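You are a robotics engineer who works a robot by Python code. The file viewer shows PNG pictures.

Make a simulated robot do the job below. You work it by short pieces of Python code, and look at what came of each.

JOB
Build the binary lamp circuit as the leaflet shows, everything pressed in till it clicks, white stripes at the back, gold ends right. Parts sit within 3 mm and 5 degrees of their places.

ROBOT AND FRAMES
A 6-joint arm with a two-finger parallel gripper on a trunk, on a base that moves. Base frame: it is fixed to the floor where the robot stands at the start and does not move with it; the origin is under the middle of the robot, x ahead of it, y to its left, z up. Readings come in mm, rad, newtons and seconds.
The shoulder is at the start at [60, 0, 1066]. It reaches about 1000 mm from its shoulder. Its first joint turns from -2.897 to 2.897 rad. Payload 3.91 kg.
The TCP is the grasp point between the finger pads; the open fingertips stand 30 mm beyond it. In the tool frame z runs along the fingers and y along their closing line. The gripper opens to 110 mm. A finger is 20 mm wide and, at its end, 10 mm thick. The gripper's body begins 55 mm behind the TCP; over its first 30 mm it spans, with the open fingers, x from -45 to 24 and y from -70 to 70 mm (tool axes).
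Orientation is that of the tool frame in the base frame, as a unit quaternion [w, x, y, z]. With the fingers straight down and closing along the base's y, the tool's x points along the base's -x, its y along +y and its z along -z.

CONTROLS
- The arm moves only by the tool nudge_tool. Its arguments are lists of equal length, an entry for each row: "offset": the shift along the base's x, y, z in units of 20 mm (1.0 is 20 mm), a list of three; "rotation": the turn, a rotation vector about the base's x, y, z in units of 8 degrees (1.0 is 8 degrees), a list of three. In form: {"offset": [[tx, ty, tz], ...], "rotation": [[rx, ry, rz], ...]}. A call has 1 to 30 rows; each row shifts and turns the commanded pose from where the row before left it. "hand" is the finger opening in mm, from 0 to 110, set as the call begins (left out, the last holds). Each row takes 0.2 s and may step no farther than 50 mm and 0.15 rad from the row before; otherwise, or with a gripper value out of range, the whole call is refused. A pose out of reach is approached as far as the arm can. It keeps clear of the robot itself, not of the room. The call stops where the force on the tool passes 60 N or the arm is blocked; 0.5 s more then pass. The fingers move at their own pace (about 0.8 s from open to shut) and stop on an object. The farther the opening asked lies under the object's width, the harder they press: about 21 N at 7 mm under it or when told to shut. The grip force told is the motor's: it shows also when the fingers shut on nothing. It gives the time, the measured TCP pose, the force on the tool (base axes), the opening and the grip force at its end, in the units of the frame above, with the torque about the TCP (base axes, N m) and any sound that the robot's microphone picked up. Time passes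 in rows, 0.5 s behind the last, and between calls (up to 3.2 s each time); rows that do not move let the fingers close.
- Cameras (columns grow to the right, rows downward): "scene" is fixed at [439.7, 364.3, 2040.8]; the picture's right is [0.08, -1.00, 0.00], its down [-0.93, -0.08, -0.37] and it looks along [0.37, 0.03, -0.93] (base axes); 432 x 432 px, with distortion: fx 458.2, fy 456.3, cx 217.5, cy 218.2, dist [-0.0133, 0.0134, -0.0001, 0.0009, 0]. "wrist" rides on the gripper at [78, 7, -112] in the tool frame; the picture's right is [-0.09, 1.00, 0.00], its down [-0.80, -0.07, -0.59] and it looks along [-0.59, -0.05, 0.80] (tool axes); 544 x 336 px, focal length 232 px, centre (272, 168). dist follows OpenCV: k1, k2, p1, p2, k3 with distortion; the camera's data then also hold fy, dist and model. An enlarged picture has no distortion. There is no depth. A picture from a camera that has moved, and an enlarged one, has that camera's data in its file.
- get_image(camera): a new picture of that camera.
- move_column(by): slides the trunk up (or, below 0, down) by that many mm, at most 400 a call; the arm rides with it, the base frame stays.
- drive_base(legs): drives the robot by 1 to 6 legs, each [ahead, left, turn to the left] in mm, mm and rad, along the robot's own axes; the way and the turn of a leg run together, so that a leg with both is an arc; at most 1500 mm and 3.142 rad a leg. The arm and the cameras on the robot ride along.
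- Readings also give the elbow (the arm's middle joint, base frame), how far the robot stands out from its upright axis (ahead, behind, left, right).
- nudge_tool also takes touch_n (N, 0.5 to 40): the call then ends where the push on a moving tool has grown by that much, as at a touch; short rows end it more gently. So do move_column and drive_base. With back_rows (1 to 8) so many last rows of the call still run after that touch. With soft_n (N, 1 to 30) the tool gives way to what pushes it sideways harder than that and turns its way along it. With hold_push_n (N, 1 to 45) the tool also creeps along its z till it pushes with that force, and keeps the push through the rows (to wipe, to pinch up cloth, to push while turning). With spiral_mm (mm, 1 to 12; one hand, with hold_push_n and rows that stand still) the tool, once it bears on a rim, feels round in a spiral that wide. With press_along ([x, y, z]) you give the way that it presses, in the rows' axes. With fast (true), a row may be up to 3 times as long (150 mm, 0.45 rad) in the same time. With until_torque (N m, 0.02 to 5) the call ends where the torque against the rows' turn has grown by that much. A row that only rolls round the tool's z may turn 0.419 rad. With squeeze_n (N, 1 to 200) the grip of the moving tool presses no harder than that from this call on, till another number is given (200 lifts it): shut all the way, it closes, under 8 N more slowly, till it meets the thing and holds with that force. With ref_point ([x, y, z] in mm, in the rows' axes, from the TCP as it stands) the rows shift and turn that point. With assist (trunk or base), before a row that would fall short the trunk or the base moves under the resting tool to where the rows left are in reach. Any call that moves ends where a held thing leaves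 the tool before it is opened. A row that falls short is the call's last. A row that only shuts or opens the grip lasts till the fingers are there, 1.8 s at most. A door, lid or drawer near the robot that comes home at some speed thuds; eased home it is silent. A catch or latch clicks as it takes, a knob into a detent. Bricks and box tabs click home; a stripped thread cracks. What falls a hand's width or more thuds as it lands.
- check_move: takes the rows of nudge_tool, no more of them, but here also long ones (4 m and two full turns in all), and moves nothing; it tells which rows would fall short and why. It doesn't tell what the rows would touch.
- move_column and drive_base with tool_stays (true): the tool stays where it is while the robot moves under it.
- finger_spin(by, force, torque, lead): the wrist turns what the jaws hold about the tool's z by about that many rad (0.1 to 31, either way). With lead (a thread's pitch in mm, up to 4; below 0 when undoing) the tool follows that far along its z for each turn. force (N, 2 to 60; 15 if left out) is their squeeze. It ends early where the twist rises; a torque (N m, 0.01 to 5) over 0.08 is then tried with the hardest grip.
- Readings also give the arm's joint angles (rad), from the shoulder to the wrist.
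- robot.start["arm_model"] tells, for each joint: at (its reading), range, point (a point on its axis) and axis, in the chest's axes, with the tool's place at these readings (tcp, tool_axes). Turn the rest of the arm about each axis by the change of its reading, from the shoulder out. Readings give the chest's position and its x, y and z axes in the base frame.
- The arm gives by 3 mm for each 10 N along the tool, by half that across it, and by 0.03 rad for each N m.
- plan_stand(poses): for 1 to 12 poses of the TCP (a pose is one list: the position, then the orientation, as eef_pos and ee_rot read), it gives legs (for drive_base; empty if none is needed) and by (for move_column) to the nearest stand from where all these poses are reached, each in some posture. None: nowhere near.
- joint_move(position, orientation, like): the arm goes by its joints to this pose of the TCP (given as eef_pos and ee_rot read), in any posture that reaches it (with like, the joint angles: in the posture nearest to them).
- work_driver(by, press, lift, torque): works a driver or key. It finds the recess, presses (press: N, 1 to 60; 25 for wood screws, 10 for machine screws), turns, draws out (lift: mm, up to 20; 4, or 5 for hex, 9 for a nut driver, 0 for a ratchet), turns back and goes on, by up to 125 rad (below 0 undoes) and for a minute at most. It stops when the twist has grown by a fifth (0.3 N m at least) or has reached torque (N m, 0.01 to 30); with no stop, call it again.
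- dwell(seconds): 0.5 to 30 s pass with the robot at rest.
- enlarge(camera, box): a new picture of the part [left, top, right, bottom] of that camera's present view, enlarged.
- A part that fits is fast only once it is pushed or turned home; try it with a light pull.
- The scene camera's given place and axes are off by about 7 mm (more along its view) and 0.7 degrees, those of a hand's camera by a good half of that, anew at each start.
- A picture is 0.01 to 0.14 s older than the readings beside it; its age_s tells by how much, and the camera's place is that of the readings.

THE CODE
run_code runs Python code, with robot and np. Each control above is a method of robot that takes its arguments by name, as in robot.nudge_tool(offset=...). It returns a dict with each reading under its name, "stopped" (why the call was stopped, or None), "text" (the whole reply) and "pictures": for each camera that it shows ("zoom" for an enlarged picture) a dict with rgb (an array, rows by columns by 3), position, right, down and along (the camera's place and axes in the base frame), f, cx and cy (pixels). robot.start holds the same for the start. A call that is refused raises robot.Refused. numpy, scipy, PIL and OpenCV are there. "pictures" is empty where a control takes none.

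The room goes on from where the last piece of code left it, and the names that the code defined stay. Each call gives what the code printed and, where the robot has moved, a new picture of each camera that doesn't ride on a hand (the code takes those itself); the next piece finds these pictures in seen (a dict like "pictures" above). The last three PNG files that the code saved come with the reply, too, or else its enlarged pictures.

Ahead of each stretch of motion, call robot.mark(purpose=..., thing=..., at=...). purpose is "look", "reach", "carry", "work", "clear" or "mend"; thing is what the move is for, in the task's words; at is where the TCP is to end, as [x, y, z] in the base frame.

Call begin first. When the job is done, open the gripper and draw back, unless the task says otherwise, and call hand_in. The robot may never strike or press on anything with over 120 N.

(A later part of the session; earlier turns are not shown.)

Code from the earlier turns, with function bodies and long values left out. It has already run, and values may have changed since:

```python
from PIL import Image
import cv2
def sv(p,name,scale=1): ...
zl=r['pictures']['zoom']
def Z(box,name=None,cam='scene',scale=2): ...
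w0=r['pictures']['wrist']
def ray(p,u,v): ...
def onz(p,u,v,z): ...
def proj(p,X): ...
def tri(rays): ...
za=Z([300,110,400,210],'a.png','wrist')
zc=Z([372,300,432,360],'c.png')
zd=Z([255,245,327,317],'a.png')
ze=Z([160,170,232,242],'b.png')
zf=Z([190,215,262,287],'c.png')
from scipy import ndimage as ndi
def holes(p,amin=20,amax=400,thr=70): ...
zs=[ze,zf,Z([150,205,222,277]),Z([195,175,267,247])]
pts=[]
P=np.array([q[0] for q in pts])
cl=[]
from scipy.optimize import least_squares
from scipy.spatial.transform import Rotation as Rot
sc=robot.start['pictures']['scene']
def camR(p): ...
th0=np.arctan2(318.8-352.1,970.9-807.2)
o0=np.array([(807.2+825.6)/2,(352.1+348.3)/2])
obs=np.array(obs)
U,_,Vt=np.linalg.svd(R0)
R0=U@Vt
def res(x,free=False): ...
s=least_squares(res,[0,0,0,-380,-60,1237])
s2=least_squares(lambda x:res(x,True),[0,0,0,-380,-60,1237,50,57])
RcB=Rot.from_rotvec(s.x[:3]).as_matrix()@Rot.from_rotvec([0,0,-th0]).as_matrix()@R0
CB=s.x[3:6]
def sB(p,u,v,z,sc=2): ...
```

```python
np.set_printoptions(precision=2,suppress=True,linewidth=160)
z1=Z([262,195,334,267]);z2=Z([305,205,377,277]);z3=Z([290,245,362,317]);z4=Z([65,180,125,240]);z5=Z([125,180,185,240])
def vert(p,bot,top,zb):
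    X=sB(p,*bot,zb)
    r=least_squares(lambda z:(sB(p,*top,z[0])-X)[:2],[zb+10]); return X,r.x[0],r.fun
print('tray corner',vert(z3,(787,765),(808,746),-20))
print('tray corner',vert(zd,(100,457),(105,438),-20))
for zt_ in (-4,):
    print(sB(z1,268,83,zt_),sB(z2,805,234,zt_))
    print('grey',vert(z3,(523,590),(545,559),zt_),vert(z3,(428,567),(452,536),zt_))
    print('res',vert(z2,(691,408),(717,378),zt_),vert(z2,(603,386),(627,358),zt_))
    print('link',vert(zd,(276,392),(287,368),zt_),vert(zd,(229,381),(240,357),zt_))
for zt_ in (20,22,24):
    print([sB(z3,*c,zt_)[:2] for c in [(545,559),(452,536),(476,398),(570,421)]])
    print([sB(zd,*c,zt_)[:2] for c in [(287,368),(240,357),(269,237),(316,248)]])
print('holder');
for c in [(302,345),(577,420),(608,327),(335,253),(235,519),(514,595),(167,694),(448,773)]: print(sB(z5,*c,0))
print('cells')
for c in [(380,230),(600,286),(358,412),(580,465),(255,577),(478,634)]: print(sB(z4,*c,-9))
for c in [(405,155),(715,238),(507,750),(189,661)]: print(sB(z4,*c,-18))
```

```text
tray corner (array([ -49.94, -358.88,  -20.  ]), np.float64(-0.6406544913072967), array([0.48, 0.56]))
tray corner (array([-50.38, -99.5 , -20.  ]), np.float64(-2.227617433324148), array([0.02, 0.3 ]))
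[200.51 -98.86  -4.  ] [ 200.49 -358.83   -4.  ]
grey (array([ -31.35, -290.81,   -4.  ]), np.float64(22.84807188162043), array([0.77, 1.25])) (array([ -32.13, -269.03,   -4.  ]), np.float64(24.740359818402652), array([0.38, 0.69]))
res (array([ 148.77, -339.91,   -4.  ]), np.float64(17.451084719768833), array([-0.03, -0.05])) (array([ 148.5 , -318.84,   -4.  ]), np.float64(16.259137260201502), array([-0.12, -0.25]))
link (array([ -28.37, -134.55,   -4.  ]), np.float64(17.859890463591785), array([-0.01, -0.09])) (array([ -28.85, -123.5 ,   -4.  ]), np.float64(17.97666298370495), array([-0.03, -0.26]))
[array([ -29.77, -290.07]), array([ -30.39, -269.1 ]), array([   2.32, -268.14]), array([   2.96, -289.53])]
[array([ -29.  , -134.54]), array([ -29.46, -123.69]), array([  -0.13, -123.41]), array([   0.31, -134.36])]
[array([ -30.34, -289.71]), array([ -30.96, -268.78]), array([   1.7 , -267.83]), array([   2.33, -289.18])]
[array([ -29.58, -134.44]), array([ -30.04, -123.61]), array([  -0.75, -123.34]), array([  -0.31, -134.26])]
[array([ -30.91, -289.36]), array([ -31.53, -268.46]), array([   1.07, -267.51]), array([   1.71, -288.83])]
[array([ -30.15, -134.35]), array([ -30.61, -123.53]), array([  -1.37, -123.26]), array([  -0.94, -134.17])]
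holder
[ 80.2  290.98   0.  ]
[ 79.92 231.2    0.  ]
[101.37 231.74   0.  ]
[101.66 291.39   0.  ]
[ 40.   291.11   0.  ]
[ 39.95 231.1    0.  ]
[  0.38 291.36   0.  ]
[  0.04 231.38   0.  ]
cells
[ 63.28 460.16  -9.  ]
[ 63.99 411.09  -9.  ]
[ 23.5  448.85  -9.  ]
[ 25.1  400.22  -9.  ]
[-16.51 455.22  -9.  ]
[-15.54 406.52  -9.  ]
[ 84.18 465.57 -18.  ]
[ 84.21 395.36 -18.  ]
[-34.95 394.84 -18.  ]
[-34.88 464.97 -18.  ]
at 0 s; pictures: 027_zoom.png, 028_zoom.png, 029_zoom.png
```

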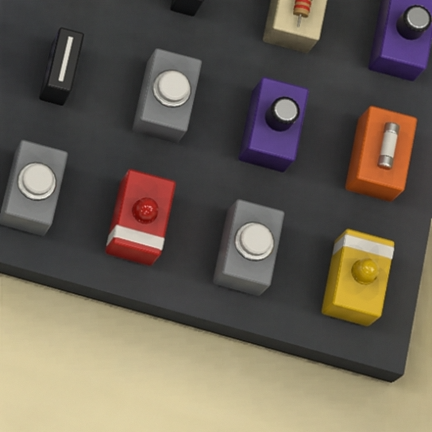

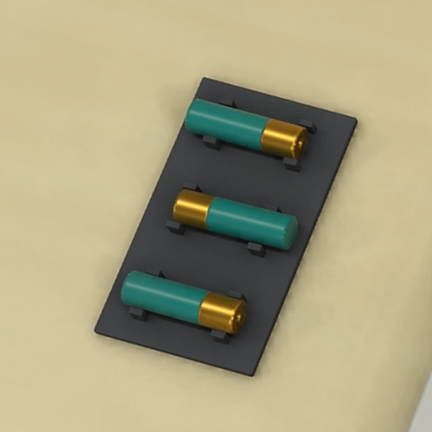

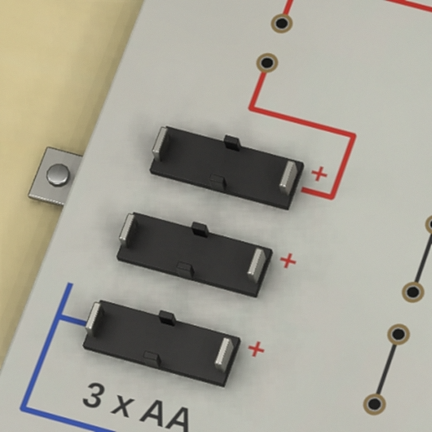

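```python
p=Z([160,124,188,152],'a.png')
p=Z([186,68,206,88],'b.png')
p=Z([180,82,200,102],'c.png')
print('leaflet foot',sB(zl,32,286,-20,1),sB(zl,363,394,-20,1),sB(zl,423,258,-20,1))
def Rz(t): return Rot.from_rotvec([0,0,t]).as_matrix()
ORG=sc['position']-Rz(th0)@CB; print(ORG)
```

```text
leaflet foot [311.2  636.37 -20.  ] [279.86 217.83 -20.  ] [474.25 204.81 -20.  ]
[824.56 364.92 806.73]
at 0 s; pictures: a.png, b.png, c.png
```

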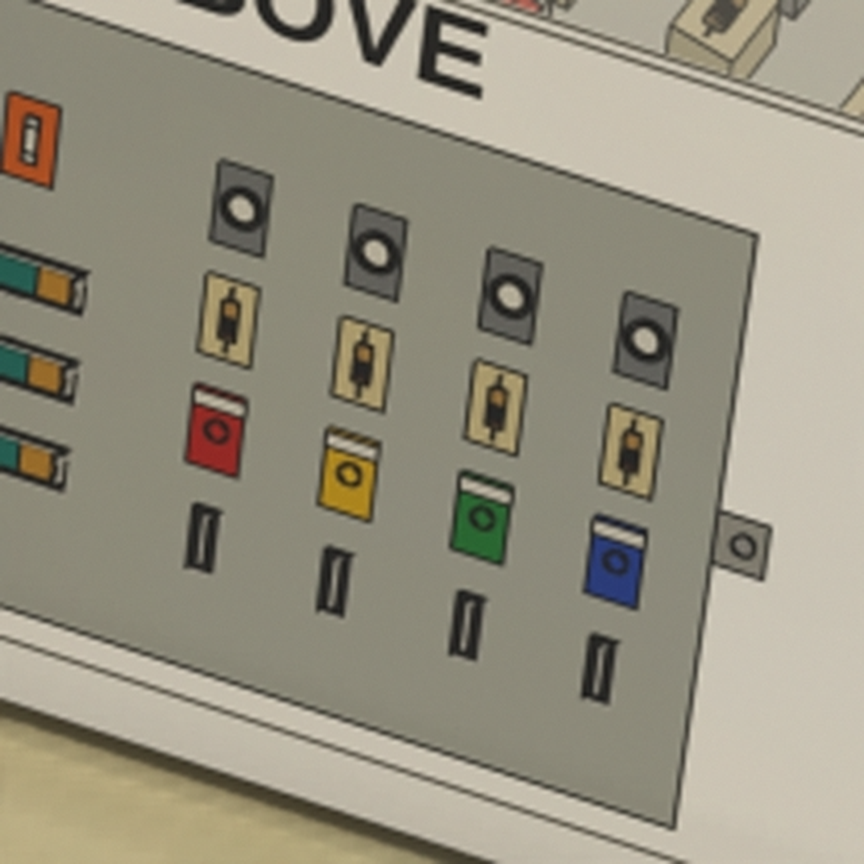

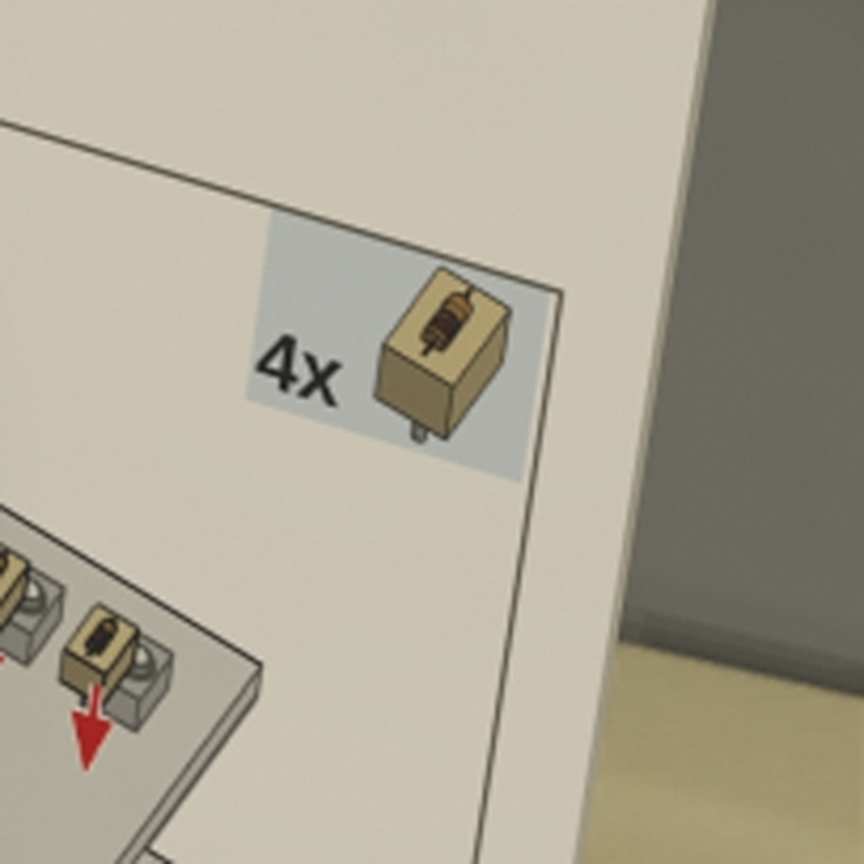

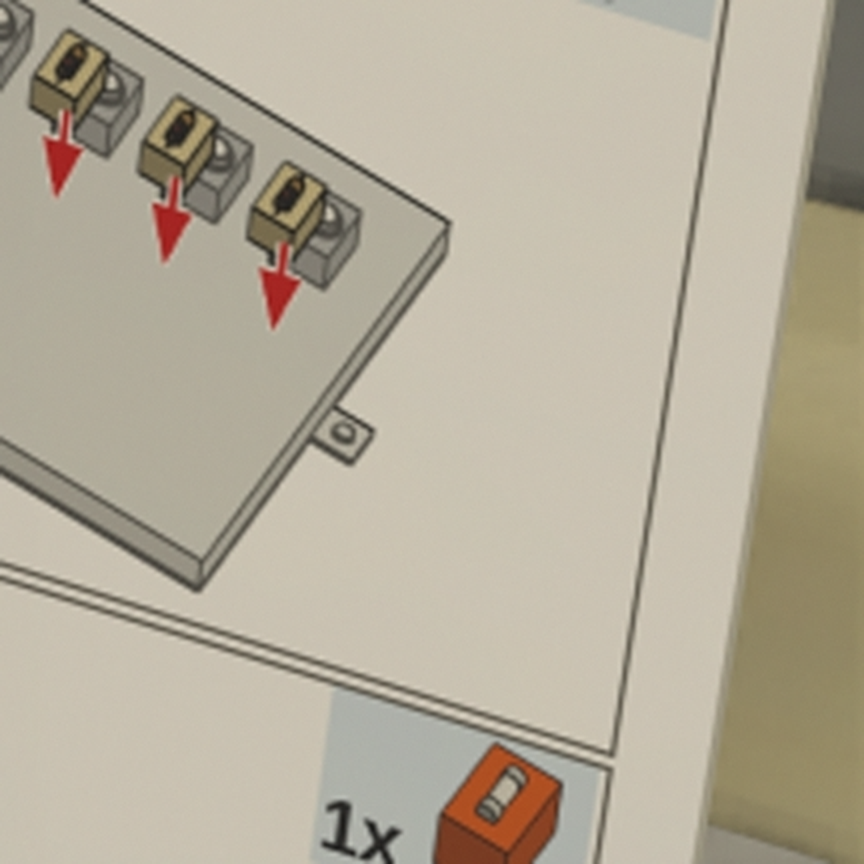

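```python
def B2W(x): return ORG+Rz(th0)@np.asarray(x,float)
tgt=B2W([-515,20,0]); D=tgt[:2]-np.array([1.8,0.6])
v=Rz(-th0/2)[:2,:2]@D/(np.sin(th0/2)/(th0/2)); print(tgt,v)
tcp_end=np.array([tgt[0],tgt[1],0])+Rz(th0)@np.array([435,-244,1031])
robot.mark(purpose='reach',thing='grey push button in the parts tray',at=[float(x) for x in tcp_end])
r=robot.drive_base(legs=[[float(v[0]),float(v[1]),float(th0)]]); print(r['text'])
r=robot.get_image(camera='wrist'); w1=r['pictures']['wrist']; sv(w1,'a.png',2); print(r['text'])
```

```text
[323.89 487.18 806.73] [272.18 517.26]
clock: 3.5
eef_pos: [707.5, 159.7, 1033.0]
ee_rot: [0.0, 0.107, 0.994, 0.001]
contact_force: [0.2, -0.8, 0.3]
ft_torque: [0.03, 0.0, 0.01]
finger_gap: 110.2
finger_force: 0.0
joint angles: [0.429, 0.499, 0.0, 1.618, 0.0, 1.026, -0.429]
elbow: [518.4, 380.8, 1464.0]
trunk travel left (down, up): [-481.0, 59.0]
robot x, y, heading: [328.5, 493.7, -0.21]
stands out: [520.0, 280.0, 280.0, 315.0]
chest position: [331.7, 489.7, 1065.8]
chest axes: [[0.9775, -0.2108, -0.0006], [0.2108, 0.9775, 0.001], [0.0004, -0.0011, 1.0]]
taken
at 3 s; pictures: scene, a.png
```

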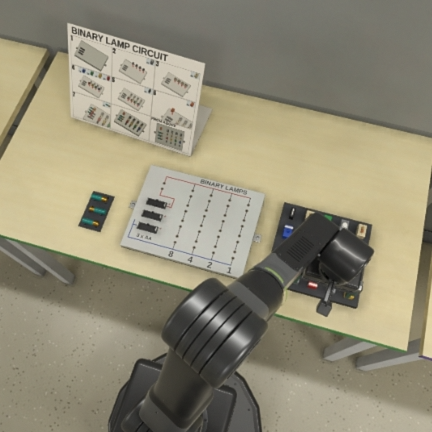

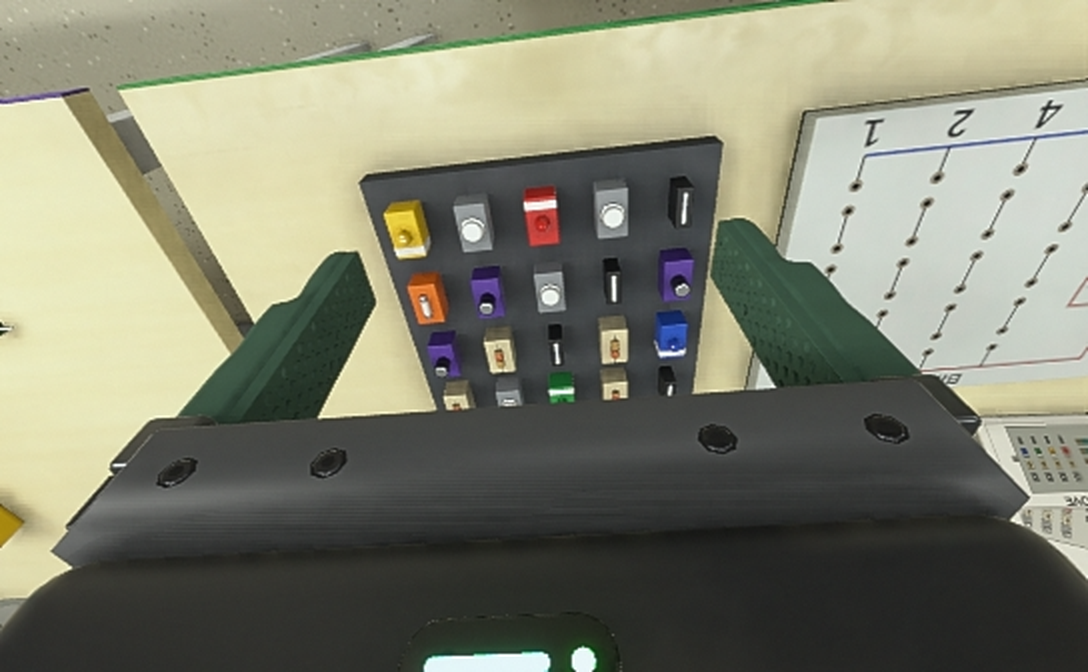

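```python
def q2R(q): return Rot.from_quat([q[1],q[2],q[3],q[0]]).as_matrix()
last=None
r=robot.get_image(camera='wrist'); print(r.keys()); print({k:v for k,v in w1.items() if k!='rgb'})
def WZ(u,v,name=None,w=90,scale=2):
    h=w*336/544
    l=int(np.clip(round(u-w/2),0,544-w)); t=int(np.clip(round(v-h/2),0,336-round(h)))
    return Z([l,t,l+w,t+round(h)],name,'wrist',scale)
f1a=WZ(178,142,'a.png');f1b=WZ(365,126,'b.png');h1=WZ(450,100,'c.png')
print({k:v for k,v in f1a.items() if k!='rgb'})
```

```text
dict_keys(['stopped', 'text', 'taken', 'pictures'])
{'position': array([ 632.2,  182.9, 1143.4]), 'right': array([0.3 , 0.96, 0.  ]), 'down': array([ 0.77, -0.24,  0.59]), 'along': array([ 0.57, -0.17, -0.81]), 'f': 231.7, 'cx': 272.0, 'cy': 168.0, 'age_s': 0.107}
{'position': array([ 632.2,  182.9, 1143.4]), 'right': array([0.3 , 0.96, 0.  ]), 'down': array([ 0.77, -0.24,  0.59]), 'along': array([ 0.57, -0.17, -0.81]), 'f': 1390.3, 'cx': 836.0, 'cy': 324.0, 'age_s': 0.107}
at 3 s; pictures: a.png, b.png, c.png
```

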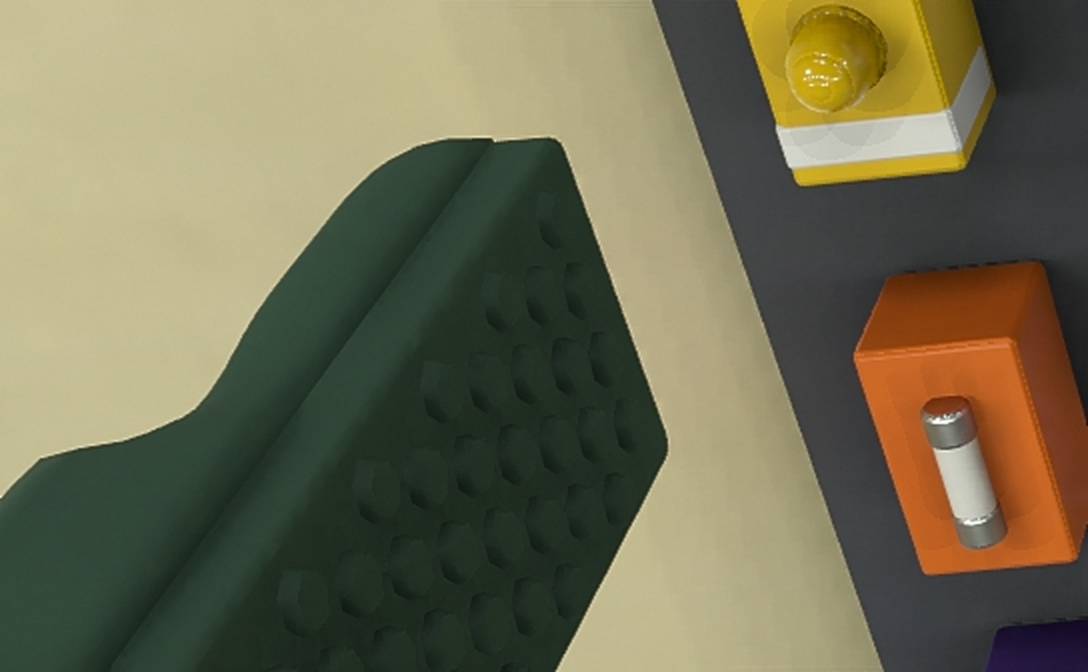

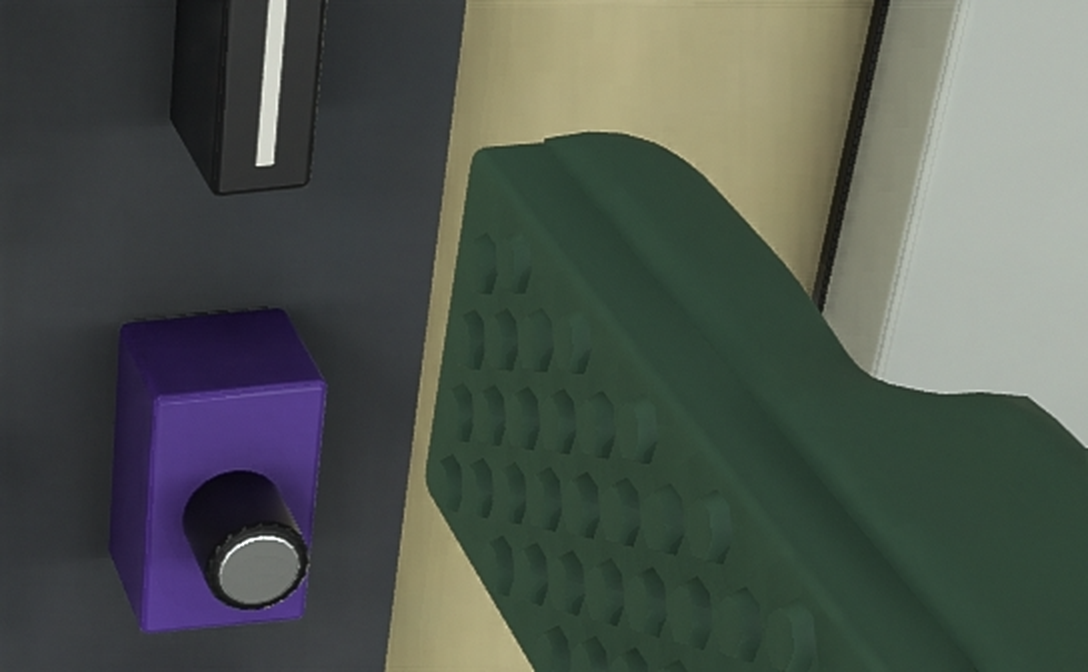

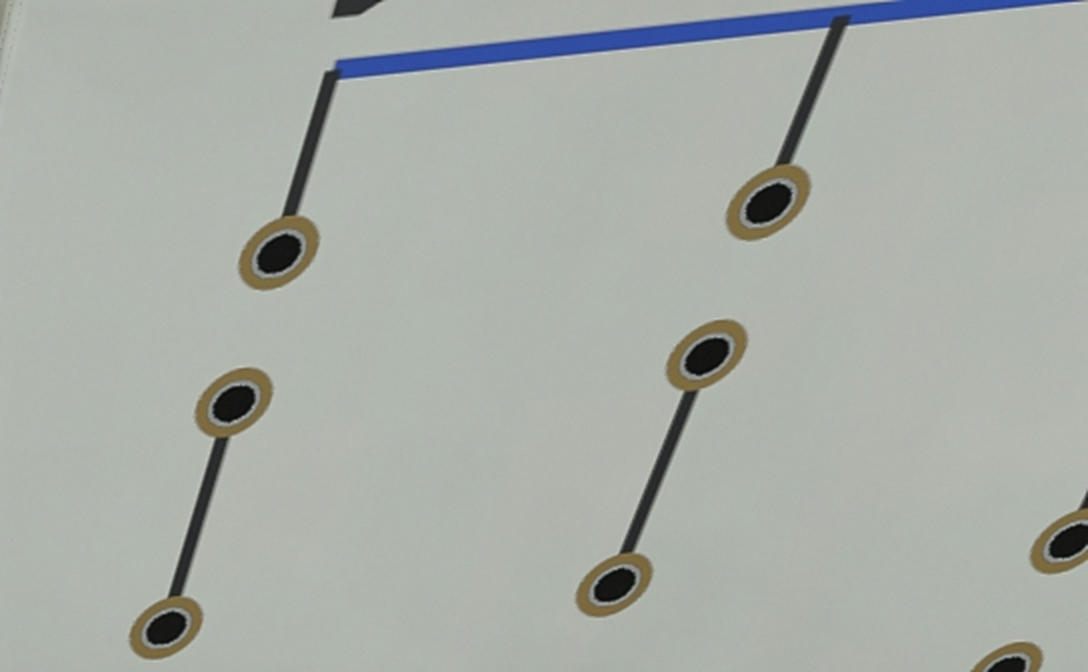

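```python
HOLES=np.array([[50*i+9.5*s,57*j,0] for j in range(4) for i in range(4) for s in(-1,1)]+[[140.5,261,0],[159.5,261,0]],float)
def orth(R):
    U,_,Vt=np.linalg.svd(R);return U@Vt
def nrm(p,u,v): return np.array([(u-p['cx'])/p['f'],(v-p['cy'])/p['f']])
def pj(Rc,C,X):
    Y=(np.atleast_2d(X)-C)@Rc; return Y[:,:2]/Y[:,2:]
def find_holes(p):
    # dark discs ringed by brass
    im=p['rgb'].astype(float); g=im.mean(2)
    brass=(im[...,0]-im[...,2]>35)&(im[...,0]>im[...,1])&(im[...,0]<200)
    m=ndi.binary_opening(g<55,iterations=3)
    lab,n=ndi.label(m);out=[]
    for i,sl in enumerate(ndi.find_objects(lab)):
        mm=lab==i+1;a=mm.sum()
        if a<40 or a>4000: continue
        yy,xx=np.nonzero(mm);cu,cv=xx.mean(),yy.mean()
        Cv=np.cov(np.stack([xx,yy]));L=np.linalg.cholesky(Cv)*2
        if abs(a/(np.pi*np.linalg.det(L))-1)>0.06: continue
        t=np.linspace(0,2*np.pi,36,endpoint=False);e=np.stack([np.cos(t),np.sin(t)])
        q=(L@e)*1.62+np.array([[cu],[cv]]);q=np.round(q).astype(int)
        if q.min()<0 or q[0].max()>=g.shape[1] or q[1].max()>=g.shape[0]: continue
        if brass[q[1],q[0]].mean()<0.75: continue
        big=ndi.binary_dilation(mm,iterations=2); w=np.clip(100-g,0,55)*big
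        yy,xx=np.nonzero(w);ww=w[yy,xx]
        out.append(nrm(p,(xx*ww).sum()/ww.sum()+.5,(yy*ww).sum()/ww.sum()+.5))
    return out
def pnp(X,n,Rc,C):
    f=lambda x:(pj(Rot.from_rotvec(x[:3]).as_matrix()@Rc,C+x[3:],X)-n).ravel()*1390
    s=least_squares(f,np.zeros(6)); return Rot.from_rotvec(s.x[:3]).as_matrix()@Rc,C+s.x[3:],s
def camB(p): return Rz(-th0)@orth(camR(p)),Rz(-th0)@(p['position']-ORG)
Rc,C=camB(w1);print(C)
det=[]
for u,v in [(450,100),(505,90),(450,150),(505,140),(480,175)]:
    det+=find_holes(WZ(u,v))
det=np.array(det);print(len(det))
pr=pj(Rc,C,HOLES)
# initial shift from the first socket of column 1
sh=nrm(h1,278/2,253/2)-pr[0];print(sh*232)
idx=np.argmin(np.linalg.norm(det[:,None]-sh-pr[None],axis=2),1);print(idx,np.linalg.norm(det-sh-pr[idx],axis=1)*232)
Rc1,C1,s=pnp(HOLES[idx],det,Rc,C);print(C1,np.std(s.fun),np.degrees(s.x[:3]))
print(np.sqrt(np.diag(np.linalg.inv(s.jac.T@s.jac)))*np.std(s.fun)*[57,57,57,1,1,1])
# fingertips
Rtc0=orth(np.array([[-0.0869,0.9962,0.0],[-0.8013,-0.0702,-0.5942],[-0.5919,-0.0514,0.8043]]).T)
Rtc0=orth(q2R(robot.start['ee_rot']).T@camR(w0));Ct0=np.array([78,7,-112.]);print(Rtc0.T, q2R(robot.start['ee_rot']).T@(w0['position']-robot.start['eef_pos']))
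for p,(u,v),y in [(f1a,(559,137),-55.1),(f1a,(670,446),-55.1),(f1b,(475,149),55.1),(f1b,(425,482),55.1)]:
    d=Rtc0@np.append(nrm(p,u/2,v/2),1); print(Ct0+d*(30-Ct0[2])/d[2])
sv(w1,'a.png',1)
```

```text
[-152.22 -216.71  336.67]
36
[ 1.21 -5.35]
[ 8  0  9  1 10  2 16  8 17  9 26  2 19 11  3 20 12 21 13 22 23 18 27 19 28 20 29 21 30 29 21 13 30 22 31 23] [0.77 0.13 0.59 0.4  0.65 0.87 1.52 0.77 1.21 0.58 1.41 0.87 0.82 0.81 1.09 1.   1.15 1.1  1.31 1.31 1.42 0.86 1.22 0.82 1.07 1.   1.07 1.1  1.17 1.07 1.1
 1.31 1.17 1.31 1.24 1.42]
[-147.62 -216.5   333.52] 0.0762418649699563 [ 0.25 -0.48 -0.24]
[0.01 0.01 0.   0.04 0.03 0.06]
[[-0.09  1.    0.  ]
 [-0.8  -0.07 -0.59]
 [-0.59 -0.05  0.8 ]] [  78.      6.42 -112.09]
[ 14.24 -61.3   30.  ]
[ -6.24 -61.24  30.  ]
[14.56 57.58 30.  ]
[-5.78 57.45 30.  ]
at 3 s; pictures: a.png
```

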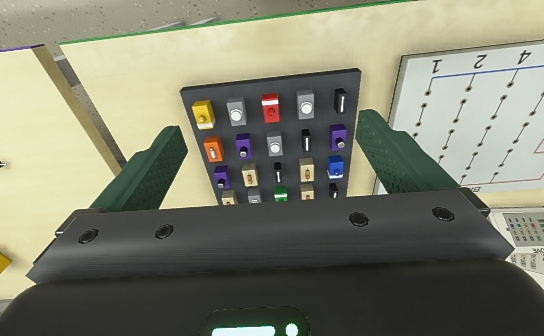

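```python
def draw(p,Rc,C,segs,name,scale=2,col=(255,0,255)):
    im=cv2.resize(p['rgb'],None,fx=scale,fy=scale,interpolation=cv2.INTER_CUBIC).copy()
    for A,B in segs:
        q=(pj(Rc,C,np.array([A,B],float))*p['f']+[p['cx'],p['cy']])*scale-0.5
        if np.abs(q).max()<1e4: cv2.line(im,tuple(np.round(q[0]*16).astype(int)),tuple(np.round(q[1]*16).astype(int)),col,1,cv2.LINE_AA,4)
    Image.fromarray(im).save(name)
def box(a,b,la,lb,z0,z1):
    c=[(a-la/2,b-lb/2),(a+la/2,b-lb/2),(a+la/2,b+lb/2),(a-la/2,b+lb/2)];s=[]
    for i in range(4):
        p,q=c[i],c[(i+1)%4]; s+=[((*p,z0),(*q,z0)),((*p,z1),(*q,z1)),((*p,z0),(*p,z1))]
    return s
g1=WZ(322,102,'a.png');g2=WZ(222,112,'b.png');g3=WZ(335,80,'c.png')
```

```text
at 3 s; pictures: a.png, b.png, c.png
```

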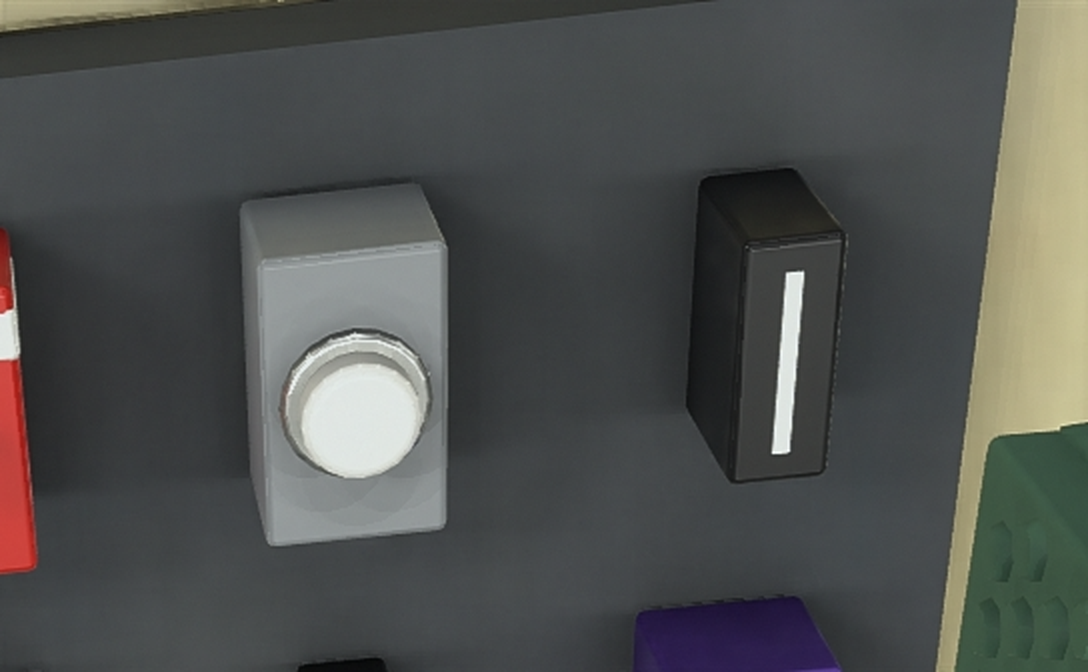

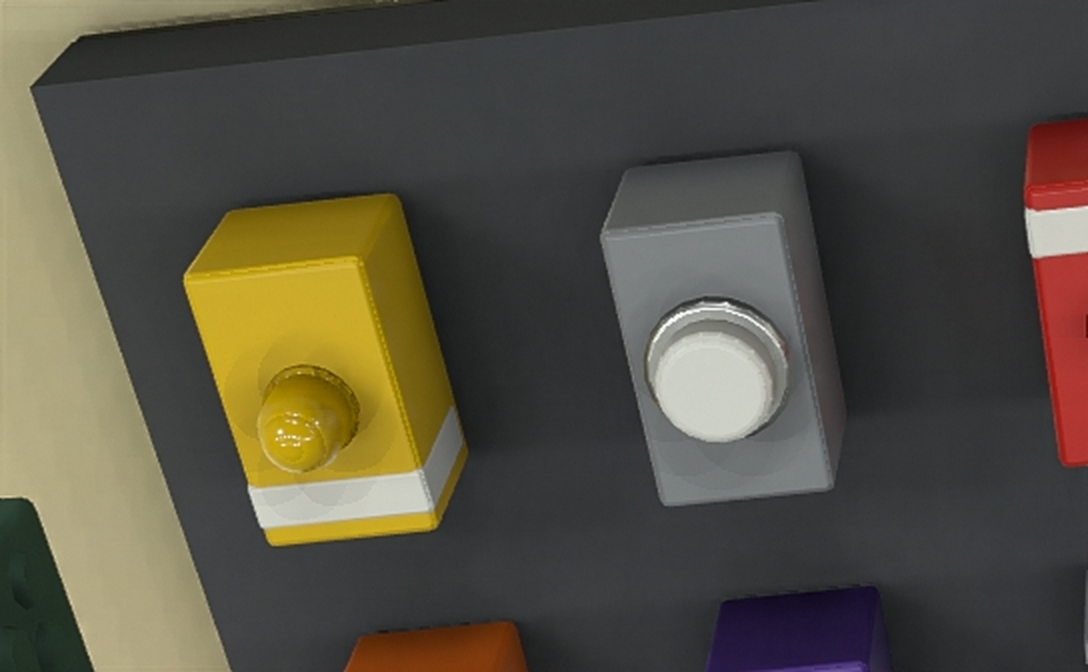

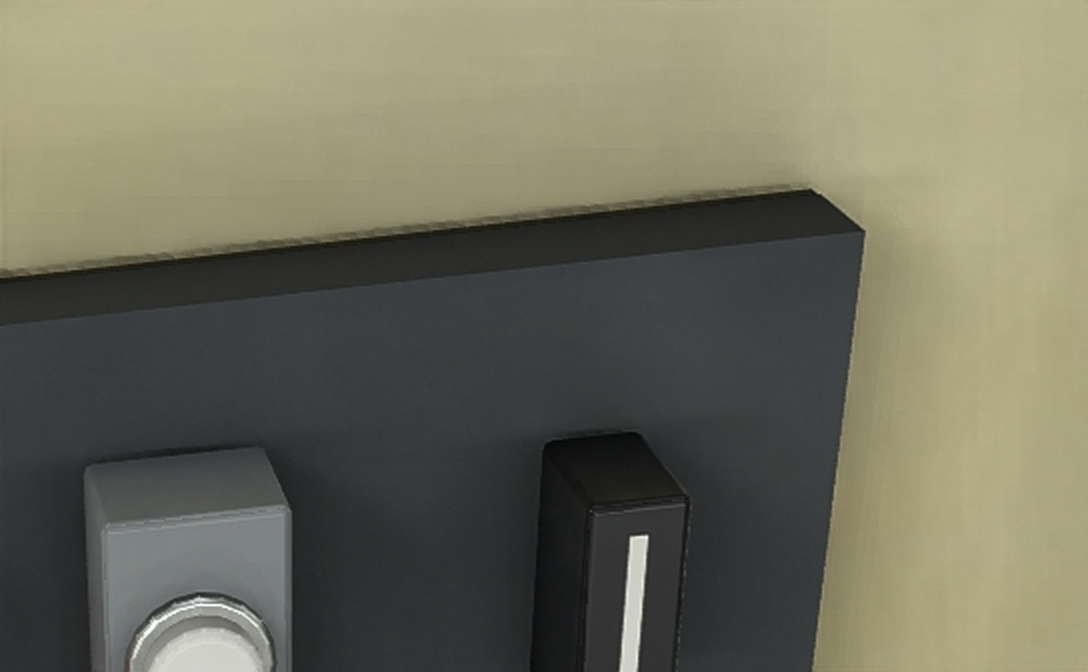

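```python
def rB(p,Rc,C,u,v,sc=2):
    d=Rc@np.append(nrm(p,u/sc,v/sc),1); return C,d/np.linalg.norm(d)
def wB(p,Rc,C,u,v,z,sc=2):
    o,d=rB(p,Rc,C,u,v,sc); return o+d*(z-o[2])/d[2]
for nm,pw,cw,ps,cs in [('trayFL top',g3,(865,231),zd,(105,438)),('trayFL bot',g3,(813,189),zd,(100,457)),('trayFR top',g2,(31,88),z3,(808,746)),('trayFR bot',g2,(80,37),z3,(787,765)),
   ('link stripe f',g1,(795,271),zd,(268,348)),('link stripe b',g1,(780,454),zd,(289,256)),('cap',g1,(360,421),zd,(495,358)),('cap2',g2,(712,386),z3,(511,478))]:
    print(nm,tri([rB(pw,Rc1,C1,*cw),rB(ps,RcB,CB,*cs)]))
for z in (-2,0): print('bottoms',z,[wB(g1,Rc1,C1,*c,z)[:2] for c in [(240,203),(418,181),(699,179),(796,167),(686,407)]],[wB(g2,Rc1,C1,*c,z)[:2] for c in [(228,211),(398,192),(468,452)]])
for z in (20,22,24): print('tops',z,[wB(g1,Rc1,C1,*c,z)[:2] for c in [(258,260),(448,241),(447,529),(268,547),(744,243),(847,232),(826,474),(731,484)]],[wB(g2,Rc1,C1,*c,z)[:2] for c in [(183,275),(364,257),(437,530),(269,547)]])
```

```text
trayFL top (array([-50.23, -99.21,  -2.1 ]), [np.float64(0.1494976250612286), np.float64(0.14949762506121023)])
trayFL bot (array([-50.18, -99.52, -20.87]), [np.float64(0.02669706400637509), np.float64(0.02669706400636912)])
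trayFR top (array([ -49.64, -358.58,   -1.66]), [np.float64(0.44535842764705297), np.float64(0.44535842764707256)])
trayFR bot (array([ -48.92, -359.9 ,  -24.54]), [np.float64(0.15361395095870672), np.float64(0.15361395095871727)])
link stripe f (array([ -26.32, -129.21,   22.29]), [np.float64(0.003833010633163584), np.float64(0.003833010633082663)])
link stripe b (array([  -3.5 , -128.83,   20.82]), [np.float64(0.006825969991267337), np.float64(0.006825969991292264)])
cap (array([ -14.97, -179.03,   24.99]), [np.float64(0.1736740925955552), np.float64(0.173674092595565)])
cap2 (array([ -16.13, -278.36,   27.87]), [np.float64(0.4261398858584181), np.float64(0.4261398858585108)])
bottoms -2 [array([ -32.49, -189.87]), array([ -32.86, -168.45]), array([ -29.49, -134.79]), array([ -29.69, -123.27]), array([  -0.63, -134.76])] [array([ -32.64, -339.78]), array([ -32.75, -318.27]), array([   2.27, -318.36])]
bottoms 0 [array([ -33.18, -190.03]), array([ -33.54, -168.74]), array([ -30.19, -135.28]), array([ -30.4 , -123.83]), array([  -1.5 , -135.25])] [array([ -33.33, -339.04]), array([ -33.44, -317.67]), array([   1.38, -317.76])]
tops 20 [array([ -33.3 , -189.83]), array([ -33.18, -168.22]), array([   2.3 , -168.19]), array([   2.32, -189.92]), array([ -29.34, -134.61]), array([ -29.37, -123.02]), array([   0.06, -122.9 ]), array([   0.12, -134.19])] [array([ -33.23, -339.24]), array([ -33.1 , -317.59]), array([   2.35, -318.13]), array([   2.39, -339.55])]
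tops 22 [array([ -34.03, -190.  ]), array([ -33.91, -168.53]), array([   1.34, -168.5 ]), array([   1.36, -190.09]), array([ -30.1 , -135.14]), array([ -30.12, -123.62]), array([  -0.88, -123.5 ]), array([  -0.82, -134.72])] [array([ -33.96, -338.46]), array([ -33.83, -316.95]), array([   1.4 , -317.49]), array([   1.43, -338.77])]
tops 24 [array([ -34.76, -190.17]), array([ -34.64, -168.84]), array([   0.38, -168.81]), array([   0.41, -190.25]), array([ -30.85, -135.66]), array([ -30.87, -124.21]), array([  -1.83, -124.1 ]), array([  -1.76, -135.24])] [array([ -34.69, -337.68]), array([ -34.56, -316.3 ]), array([   0.44, -316.84]), array([   0.47, -337.98])]
at 3 s; pictures: none, as the robot has not moved
```

```python
np.set_printoptions(precision=3,suppress=True,linewidth=160)
Rn=np.diag([-1.,1,-1]); Rf=np.diag([1.,-1,-1])
def toolpose(p):   # tool pose (base frame) as told with a wrist picture
    Rt=orth(camR(p))@Rtc0.T; return p['position']-Rt@np.array([78,6.42,-112.09]),Rt
Pt,Rt=toolpose(w1); print(Pt,Rot.from_matrix(Rt@Rn.T).as_rotvec())
TH=th0+np.radians(0.24)
Rtc=Rt.T@Rz(TH)@Rc1; print(np.degrees(Rot.from_matrix(Rtc@Rtc0.T).as_rotvec()))
FT=[(f1a,(559,137)),(f1a,(670,446)),(f1b,(475,149)),(f1b,(425,482))]
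for dz in (132,137,142):
    q=np.array([(lambda d:d*dz/d[2])(Rtc@np.append(nrm(p,u/2,v/2),1)) for p,(u,v) in FT]); print(dz,q[:,:2].ravel(),-q.mean(0))
Ct=np.array([74.5,8.0,-108.])
OW=(Pt+Rt@Ct)-Rz(TH)@C1; print('board origin',OW)
def b2w(x): return OW+Rz(TH)@np.asarray(x,float)
def w2b(x): return Rz(-TH)@(np.asarray(x,float)-OW)
print('tcp in board',w2b(Pt))
cmdP=Pt.copy(); cmdR=Rt.copy()
def smooth(pts,rad=35):
    pts=[np.asarray(p,float) for p in pts]; out=[pts[0]]
    for i in range(1,len(pts)-1):
        a,b,c=pts[i-1],pts[i],pts[i+1]; la=np.linalg.norm(b-a); lc=np.linalg.norm(c-b)
        r_=rad[i-1] if hasattr(rad,'__len__') else (rad,rad)
        ra=min(r_[0],la*(1 if i==1 else .5)); rc=min(r_[1],lc*(1 if i==len(pts)-2 else .5))
        p0=b+(a-b)/max(la,1e-9)*ra; p2=b+(c-b)/max(lc,1e-9)*rc
        for t in np.linspace(0,1,20): out.append((1-t)**2*p0+2*t*(1-t)*b+t*t*p2)
    out.append(pts[-1]); return np.array(out)
def rows(ptsW,R1=None,step=38,rad=35,spin=0,rs=(0,1),n=None):
    cur=smooth([cmdP]+list(ptsW),rad); s=np.concatenate([[0],np.cumsum(np.linalg.norm(np.diff(cur,axis=0),axis=1))]); L=s[-1]
    R1=cmdR if R1 is None else R1
    rv=Rot.from_matrix(R1@cmdR.T).as_rotvec()
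    if spin:  # turn about the vertical the chosen way round
        Mx=R1@cmdR.T; y=np.arctan2(Mx[1,0]-Mx[0,1],Mx[0,0]+Mx[1,1])
        if y*spin<0: y+=2*np.pi*spin
        rest=Rot.from_matrix(Rz(-y)@Mx).as_rotvec()
        Rof=lambda f:Rz(y*f)@Rot.from_rotvec(rest*f).as_matrix()@cmdR
    else: Rof=lambda f:Rot.from_rotvec(rv*f).as_matrix()@cmdR
    for N in range(n or 1,31):
        w=np.minimum(np.minimum(np.arange(N)+.6,N-np.arange(N)-.6)/2.2,1); f=np.concatenate([[0],np.cumsum(w)/w.sum()])
        P=np.stack([np.interp(f*L,s,cur[:,k]) for k in range(3)],1)
        fr=np.clip((f-rs[0])/(rs[1]-rs[0]),0,1); Rs=[Rof(x) for x in fr]
        off=np.diff(P,axis=0); rot=np.array([Rot.from_matrix(Rs[k+1]@Rs[k].T).as_rotvec() for k in range(N)])
        if np.linalg.norm(off,axis=1).max()<=step and np.linalg.norm(rot,axis=1).max()<=0.148: return off,rot,P[-1],Rs[-1]
    raise ValueError('too long')
LOG=[]
def send(off,rot=None,quiet=False,**kw):
    global cmdP,cmdR,last
    off=np.atleast_2d(np.asarray(off,float)); rot=np.zeros_like(off) if rot is None else np.asarray(rot,float)
    r=robot.nudge_tool(offset=(off/20).tolist(),rotation=(rot/np.radians(8)).tolist(),**kw)
    cmdP=cmdP+off.sum(0)
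    for v in rot: cmdR=Rot.from_rotvec(v).as_matrix()@cmdR
    last=r; LOG.append((cmdP.copy(),cmdR.copy(),r))
    if r['stopped'] or not quiet: print(r['text'].split('joint angles')[0].replace('\n',' | '), '|| extra:',{k:v for k,v in r.items() if k not in KEYS and k!='stopped'},'stopped:',r['stopped'])
    print('  cmdB',w2b(cmdP).round(1),'readB',w2b(r['eef_pos']).round(1),'F',(Rz(-TH)@r['contact_force']).round(1),'gap',r['finger_gap'],r['finger_force'],'n',len(off))
    return r
KEYS=set(robot.start.keys())
def go(ptsB,RB=None,hand=None,step=38,rad=35,spin=0,rs=(0,1),n=None,quiet=False,**kw):
    off,rot,_,_=rows([b2w(p) for p in ptsB],None if RB is None else Rz(TH)@RB,step,rad,spin,rs,n)
    if hand is not None: kw['hand']=hand
    return send(off,rot,quiet,**kw)
def mark(purpose,thing,atB): robot.mark(purpose=purpose,thing=thing,at=[round(float(x),1) for x in b2w(atB)])
VIEWS=[dict(P=Pt,R=Rt,Rc=Rc1,C=C1,cmdP=cmdP.copy(),cmdR=cmdR.copy())]
mark('reach','grey push button',[-15.2,-179,34])
r=go([[-15.2,-179,110],[-15.2,-179,75]],Rn,hand=40)
print(r['text'])
w2=robot.get_image(camera='wrist')['pictures']['wrist']; sv(w2,'a.png',2); print(toolpose(w2)[0])
```

```text
[ 707.     160.638 1031.156] [ 0.005  0.001 -0.214]
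[-0.256 -0.48  -0.002]
132 [-60.48  -63.003 -79.647 -63.022 -60.398  47.865 -79.498  47.8  ] [  70.006    7.59  -132.   ]
137 [-62.771 -65.39  -82.663 -65.409 -62.686  49.678 -82.509  49.611] [  72.657    7.878 -137.   ]
142 [-65.062 -67.776 -85.68  -67.796 -64.974  51.491 -85.52   51.421] [  75.309    8.165 -142.   ]
board origin [823.003 367.233 805.788]
tcp in board [ -73.437 -225.268  225.368]
clock: 5.8 | eef_pos: [770.4, 197.0, 882.7] | ee_rot: [0.001, 0.098, 0.995, -0.002] | contact_force: [-0.1, -0.4, -0.2] | ft_torque: [-0.03, 0.01, -0.01] | finger_gap: 40.0 | finger_force: 0.1 |  || extra: {"joints allow a turn about the tool's z of": [3.316, -2.618]} stopped: None
  cmdB [ -15.2 -179.    75. ] readB [ -18.4 -177.2   76.9] F [-0.  -0.4 -0.2] gap 40.0 0.1 n 7
clock: 5.8
eef_pos: [770.4, 197.0, 882.7]
ee_rot: [0.001, 0.098, 0.995, -0.002]
contact_force: [-0.1, -0.4, -0.2]
ft_torque: [-0.03, 0.01, -0.01]
finger_gap: 40.0
finger_force: 0.1
joint angles: [0.283, 0.813, 0.0, 1.639, -0.005, 0.686, -0.297]
elbow: [630.5, 346.2, 1399.3]
joints allow a turn about the tool's z of: [3.316, -2.618]
trunk travel left (down, up): [-481.0, 59.0]
robot x, y, heading: [328.5, 493.8, -0.21]
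stands out: [567.0, 280.0, 280.0, 280.0]
chest position: [330.7, 490.8, 1066.1]
chest axes: [[0.9775, -0.2108, -0.0012], [0.2108, 0.9775, 0.0005], [0.001, -0.0008, 1.0]]
[772.332 197.777 881.674]
at 6 s; pictures: scene, a.png
```

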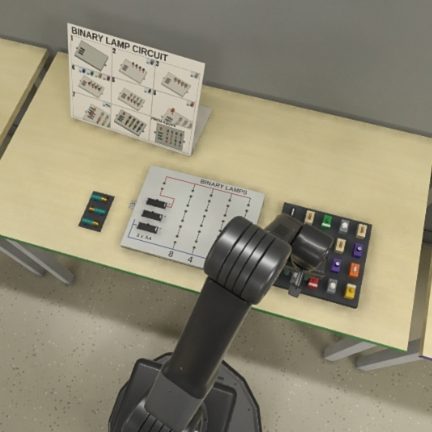

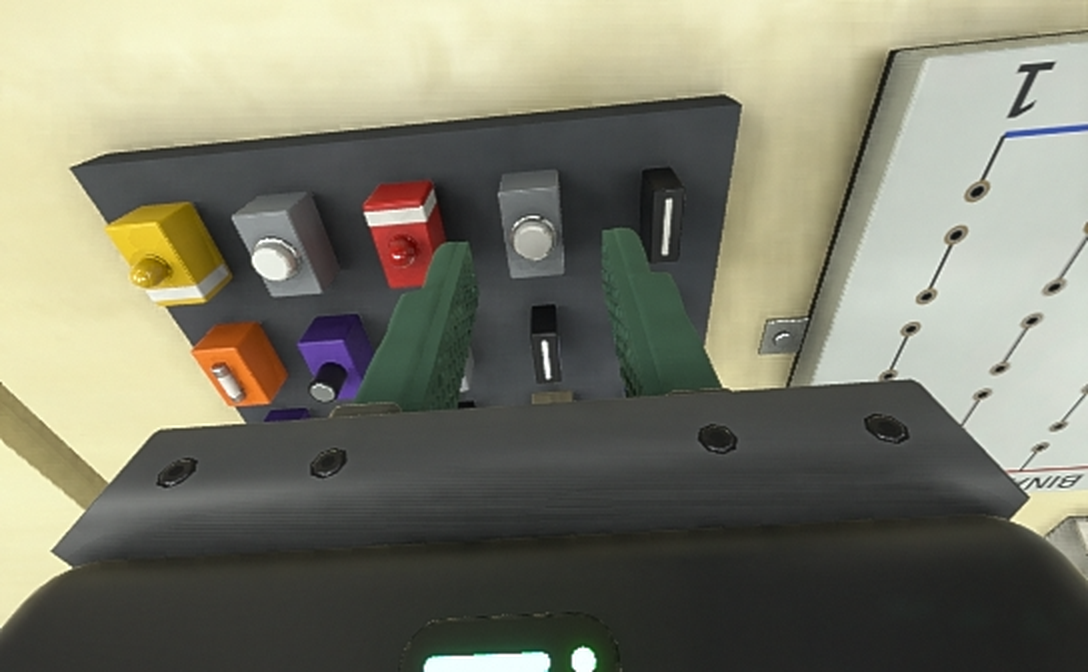

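```python
def visible(uv):
    u,v=uv[:,0],uv[:,1]
    return (u>6)&(u<538)&(v>6)&((v<215-(u-80)*0.066-3)|((u>495)&(v<245))|((u<35)&(v<260)))
def locate(guess=None,verbose=True,store=True,pts=None):
    w=robot.get_image(camera='wrist')['pictures']['wrist']
    P,R=toolpose(w)
    Rc=Rz(-TH)@R@Rtc; C=w2b(P+R@Ct)
    HH=HOLES if pts is None else pts
    uv=pj(Rc,C,HH)*w['f']+[272,168]; vis=visible(uv)&((HH-C)@Rc[:,2]>20)
    todo=[x for x in uv[vis]];det=[]
    while todo:
        T=np.array(todo);best=None
        for c in T:
            for du in(-30,0,30):
                for dv in(-15,0,15):
                    m=(np.abs(T-c-[du,dv])<[34,18]).all(1)
                    if best is None or m.sum()>best[0]: best=(m.sum(),c+[du,dv],m)
        m=best[2];c=(T[m].max(0)+T[m].min(0))/2
        det+=find_holes(WZ(*c)); todo=list(T[~m])
    if len(det)<4: print('few holes',len(det)); return dict(w=w,Rc=Rc,C=C,P=P,R=R,ok=False)
    det=np.array(det);pr=pj(Rc,C,HH)
    d=np.linalg.norm(det[:,None]-pr[None],axis=2);idx=d.argmin(1);ok=d.min(1)*232<7
    det,idx=det[ok],idx[ok]
    Rc2,C2,s=pnp(HH[idx],det,Rc,C)
    e=np.linalg.norm(s.fun.reshape(-1,2),axis=1)
    if e.max()>1.0 and (e<max(0.6,np.median(e)*2.5)).sum()>=5:
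        k=e<max(0.6,np.median(e)*2.5);det,idx=det[k],idx[k];Rc2,C2,s=pnp(HH[idx],det,Rc,C)
    sd=np.sqrt(np.diag(np.linalg.pinv(s.jac.T@s.jac)))*max(np.std(s.fun),0.1)
    RtB=Rc2@Rtc.T; PB=C2-RtB@Ct
    ref=Rn if RtB[0,0]<0 else Rf
    V=dict(w=w,P=P,R=R,Rc=Rc2,C=C2,cmdP=cmdP.copy(),cmdR=cmdR.copy(),PB=PB,RtB=RtB,sd=sd,ok=True,n=len(set(idx)))
    if verbose: print('holes',len(set(idx)),'rms %.2f'%np.std(s.fun),'sd',sd[3:].round(2),'| tcpB',PB.round(2),'minus cmd',(PB-w2b(cmdP)).round(2),'rot deg',np.degrees(Rot.from_matrix(RtB@ref.T).as_rotvec()).round(2),'read rot',np.degrees(Rot.from_matrix(Rz(-TH)@R@ref.T).as_rotvec()).round(2))
    if store: VIEWS.append(V)
    return V
V2=locate()
f2=WZ(270,135,'a.png'); g4=WZ(266,112,'b.png')
```

```text
holes 10 rms 0.08 sd [0.04 0.05 0.07] | tcpB [ -15.73 -176.97   75.46] minus cmd [-0.53  2.03  0.46] rot deg [ 0.05 -0.08  0.02] read rot [-0.1  -0.11  0.03]
at 6 s; pictures: a.png, b.png
```

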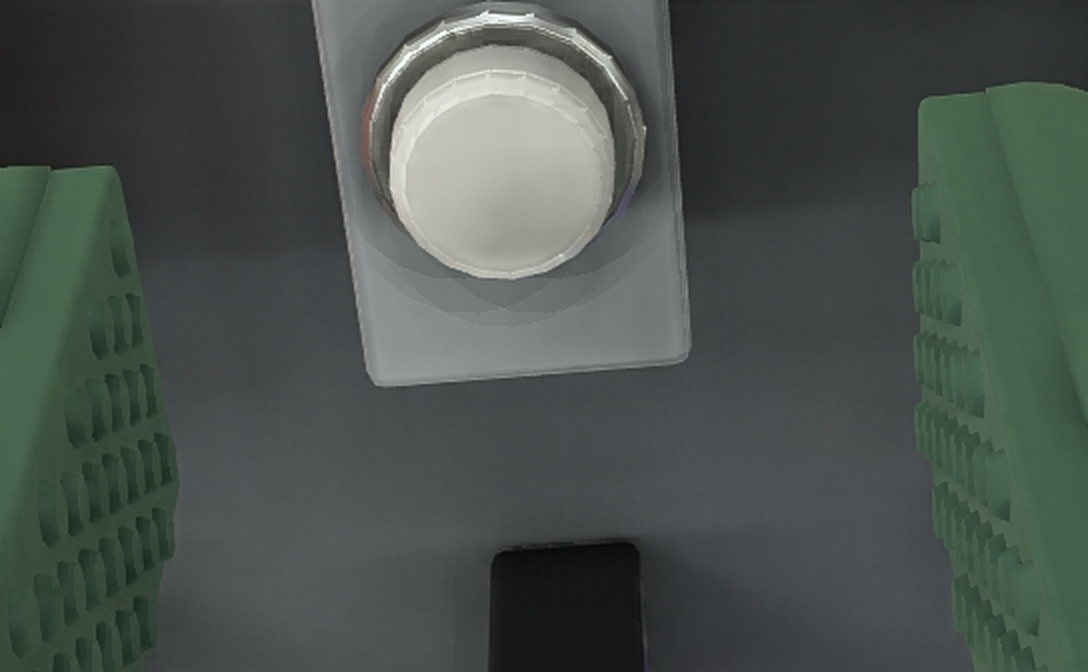

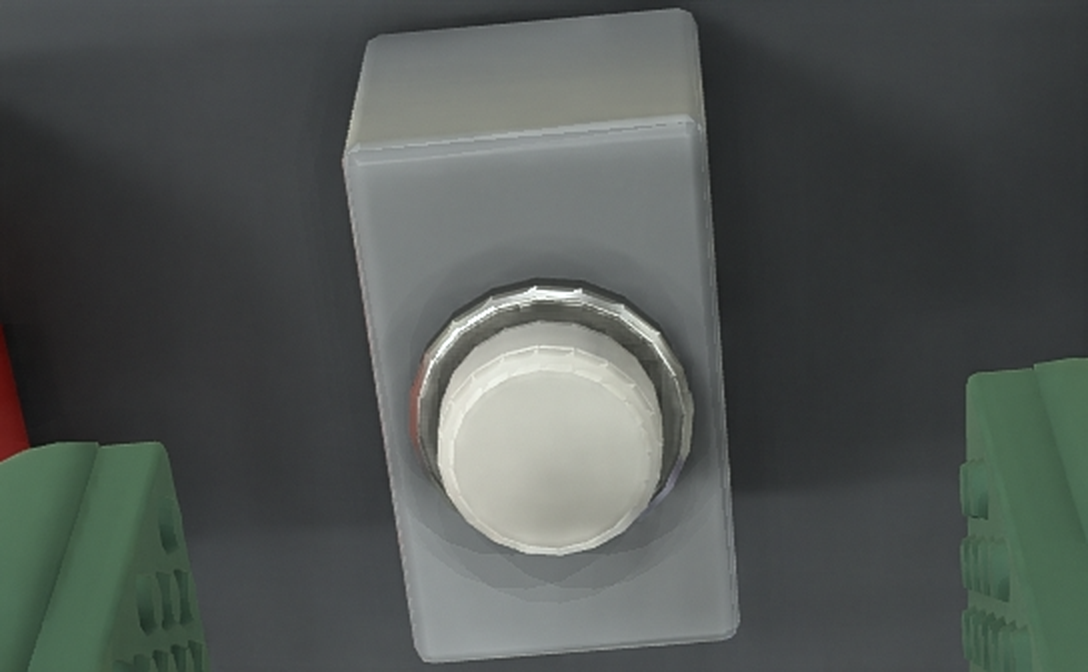

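```python
def tdir(p,u,v): 
    d=Rtc@np.append(nrm(p,u/2,v/2),1); return d/d[2]
a1,b1=tdir(f1a,559,137),tdir(f1b,475,149); a2,b2=tdir(f2,116,166),tdir(f2,920,98)
dz=(110.2-40)/((b1[1]-a1[1])-(b2[1]-a2[1])); print('depth',dz,[x*dz for x in (a1,b1,a2,b2)])
print('far corners',tdir(f1a,670,446)*dz,tdir(f1b,425,482)*dz,tdir(f2,180,487)*dz)
for z in (19,20,21): print(z,[wB(g4,V2['Rc'],V2['C'],*c,z)[:2] for c in [(342,152),(703,116),(740,637),(418,664)]])
for z in (-3,-2,-1): print(z,[wB(g4,V2['Rc'],V2['C'],*c,z)[:2] for c in [(369,35),(692,7)]])
print(tri([rB(g4,V2['Rc'],V2['C'],418,664),rB(g1,Rc1,C1,268,547)]),tri([rB(g4,V2['Rc'],V2['C'],740,637),rB(g1,Rc1,C1,447,529)]))
```

```text
depth 133.16233172379947 [array([-61.013, -63.558, 133.162]), array([-60.93 ,  48.286, 133.162]), array([-60.991, -28.403, 133.162]), array([-60.906,  13.242, 133.162])]
far corners [-80.348 -63.577 133.162] [-80.198  48.221 133.162] [-80.62  -28.425 133.162]
19 [array([ -32.548, -189.888]), array([ -32.814, -168.143]), array([   2.669, -168.057]), array([   2.804, -189.892])]
20 [array([ -32.9  , -189.761]), array([ -33.164, -168.149]), array([   2.102, -168.064]), array([   2.237, -189.765])]
21 [array([ -33.252, -189.634]), array([ -33.515, -168.155]), array([   1.536, -168.07 ]), array([   1.67 , -189.638])]
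-3 [array([ -32.471, -189.738]), array([ -32.413, -168.248])]
-2 [array([ -32.782, -189.627]), array([ -32.724, -168.253])]
-1 [array([ -33.093, -189.516]), array([ -33.035, -168.257])]
(array([   2.663, -189.856,   19.263]), [np.float64(0.007445293271438059), np.float64(0.0074452932714544305)]) (array([   2.822, -168.035,   18.811]), [np.float64(0.04495314119939205), np.float64(0.04495314119940947)])
at 6 s; pictures: none, as the robot has not moved
```

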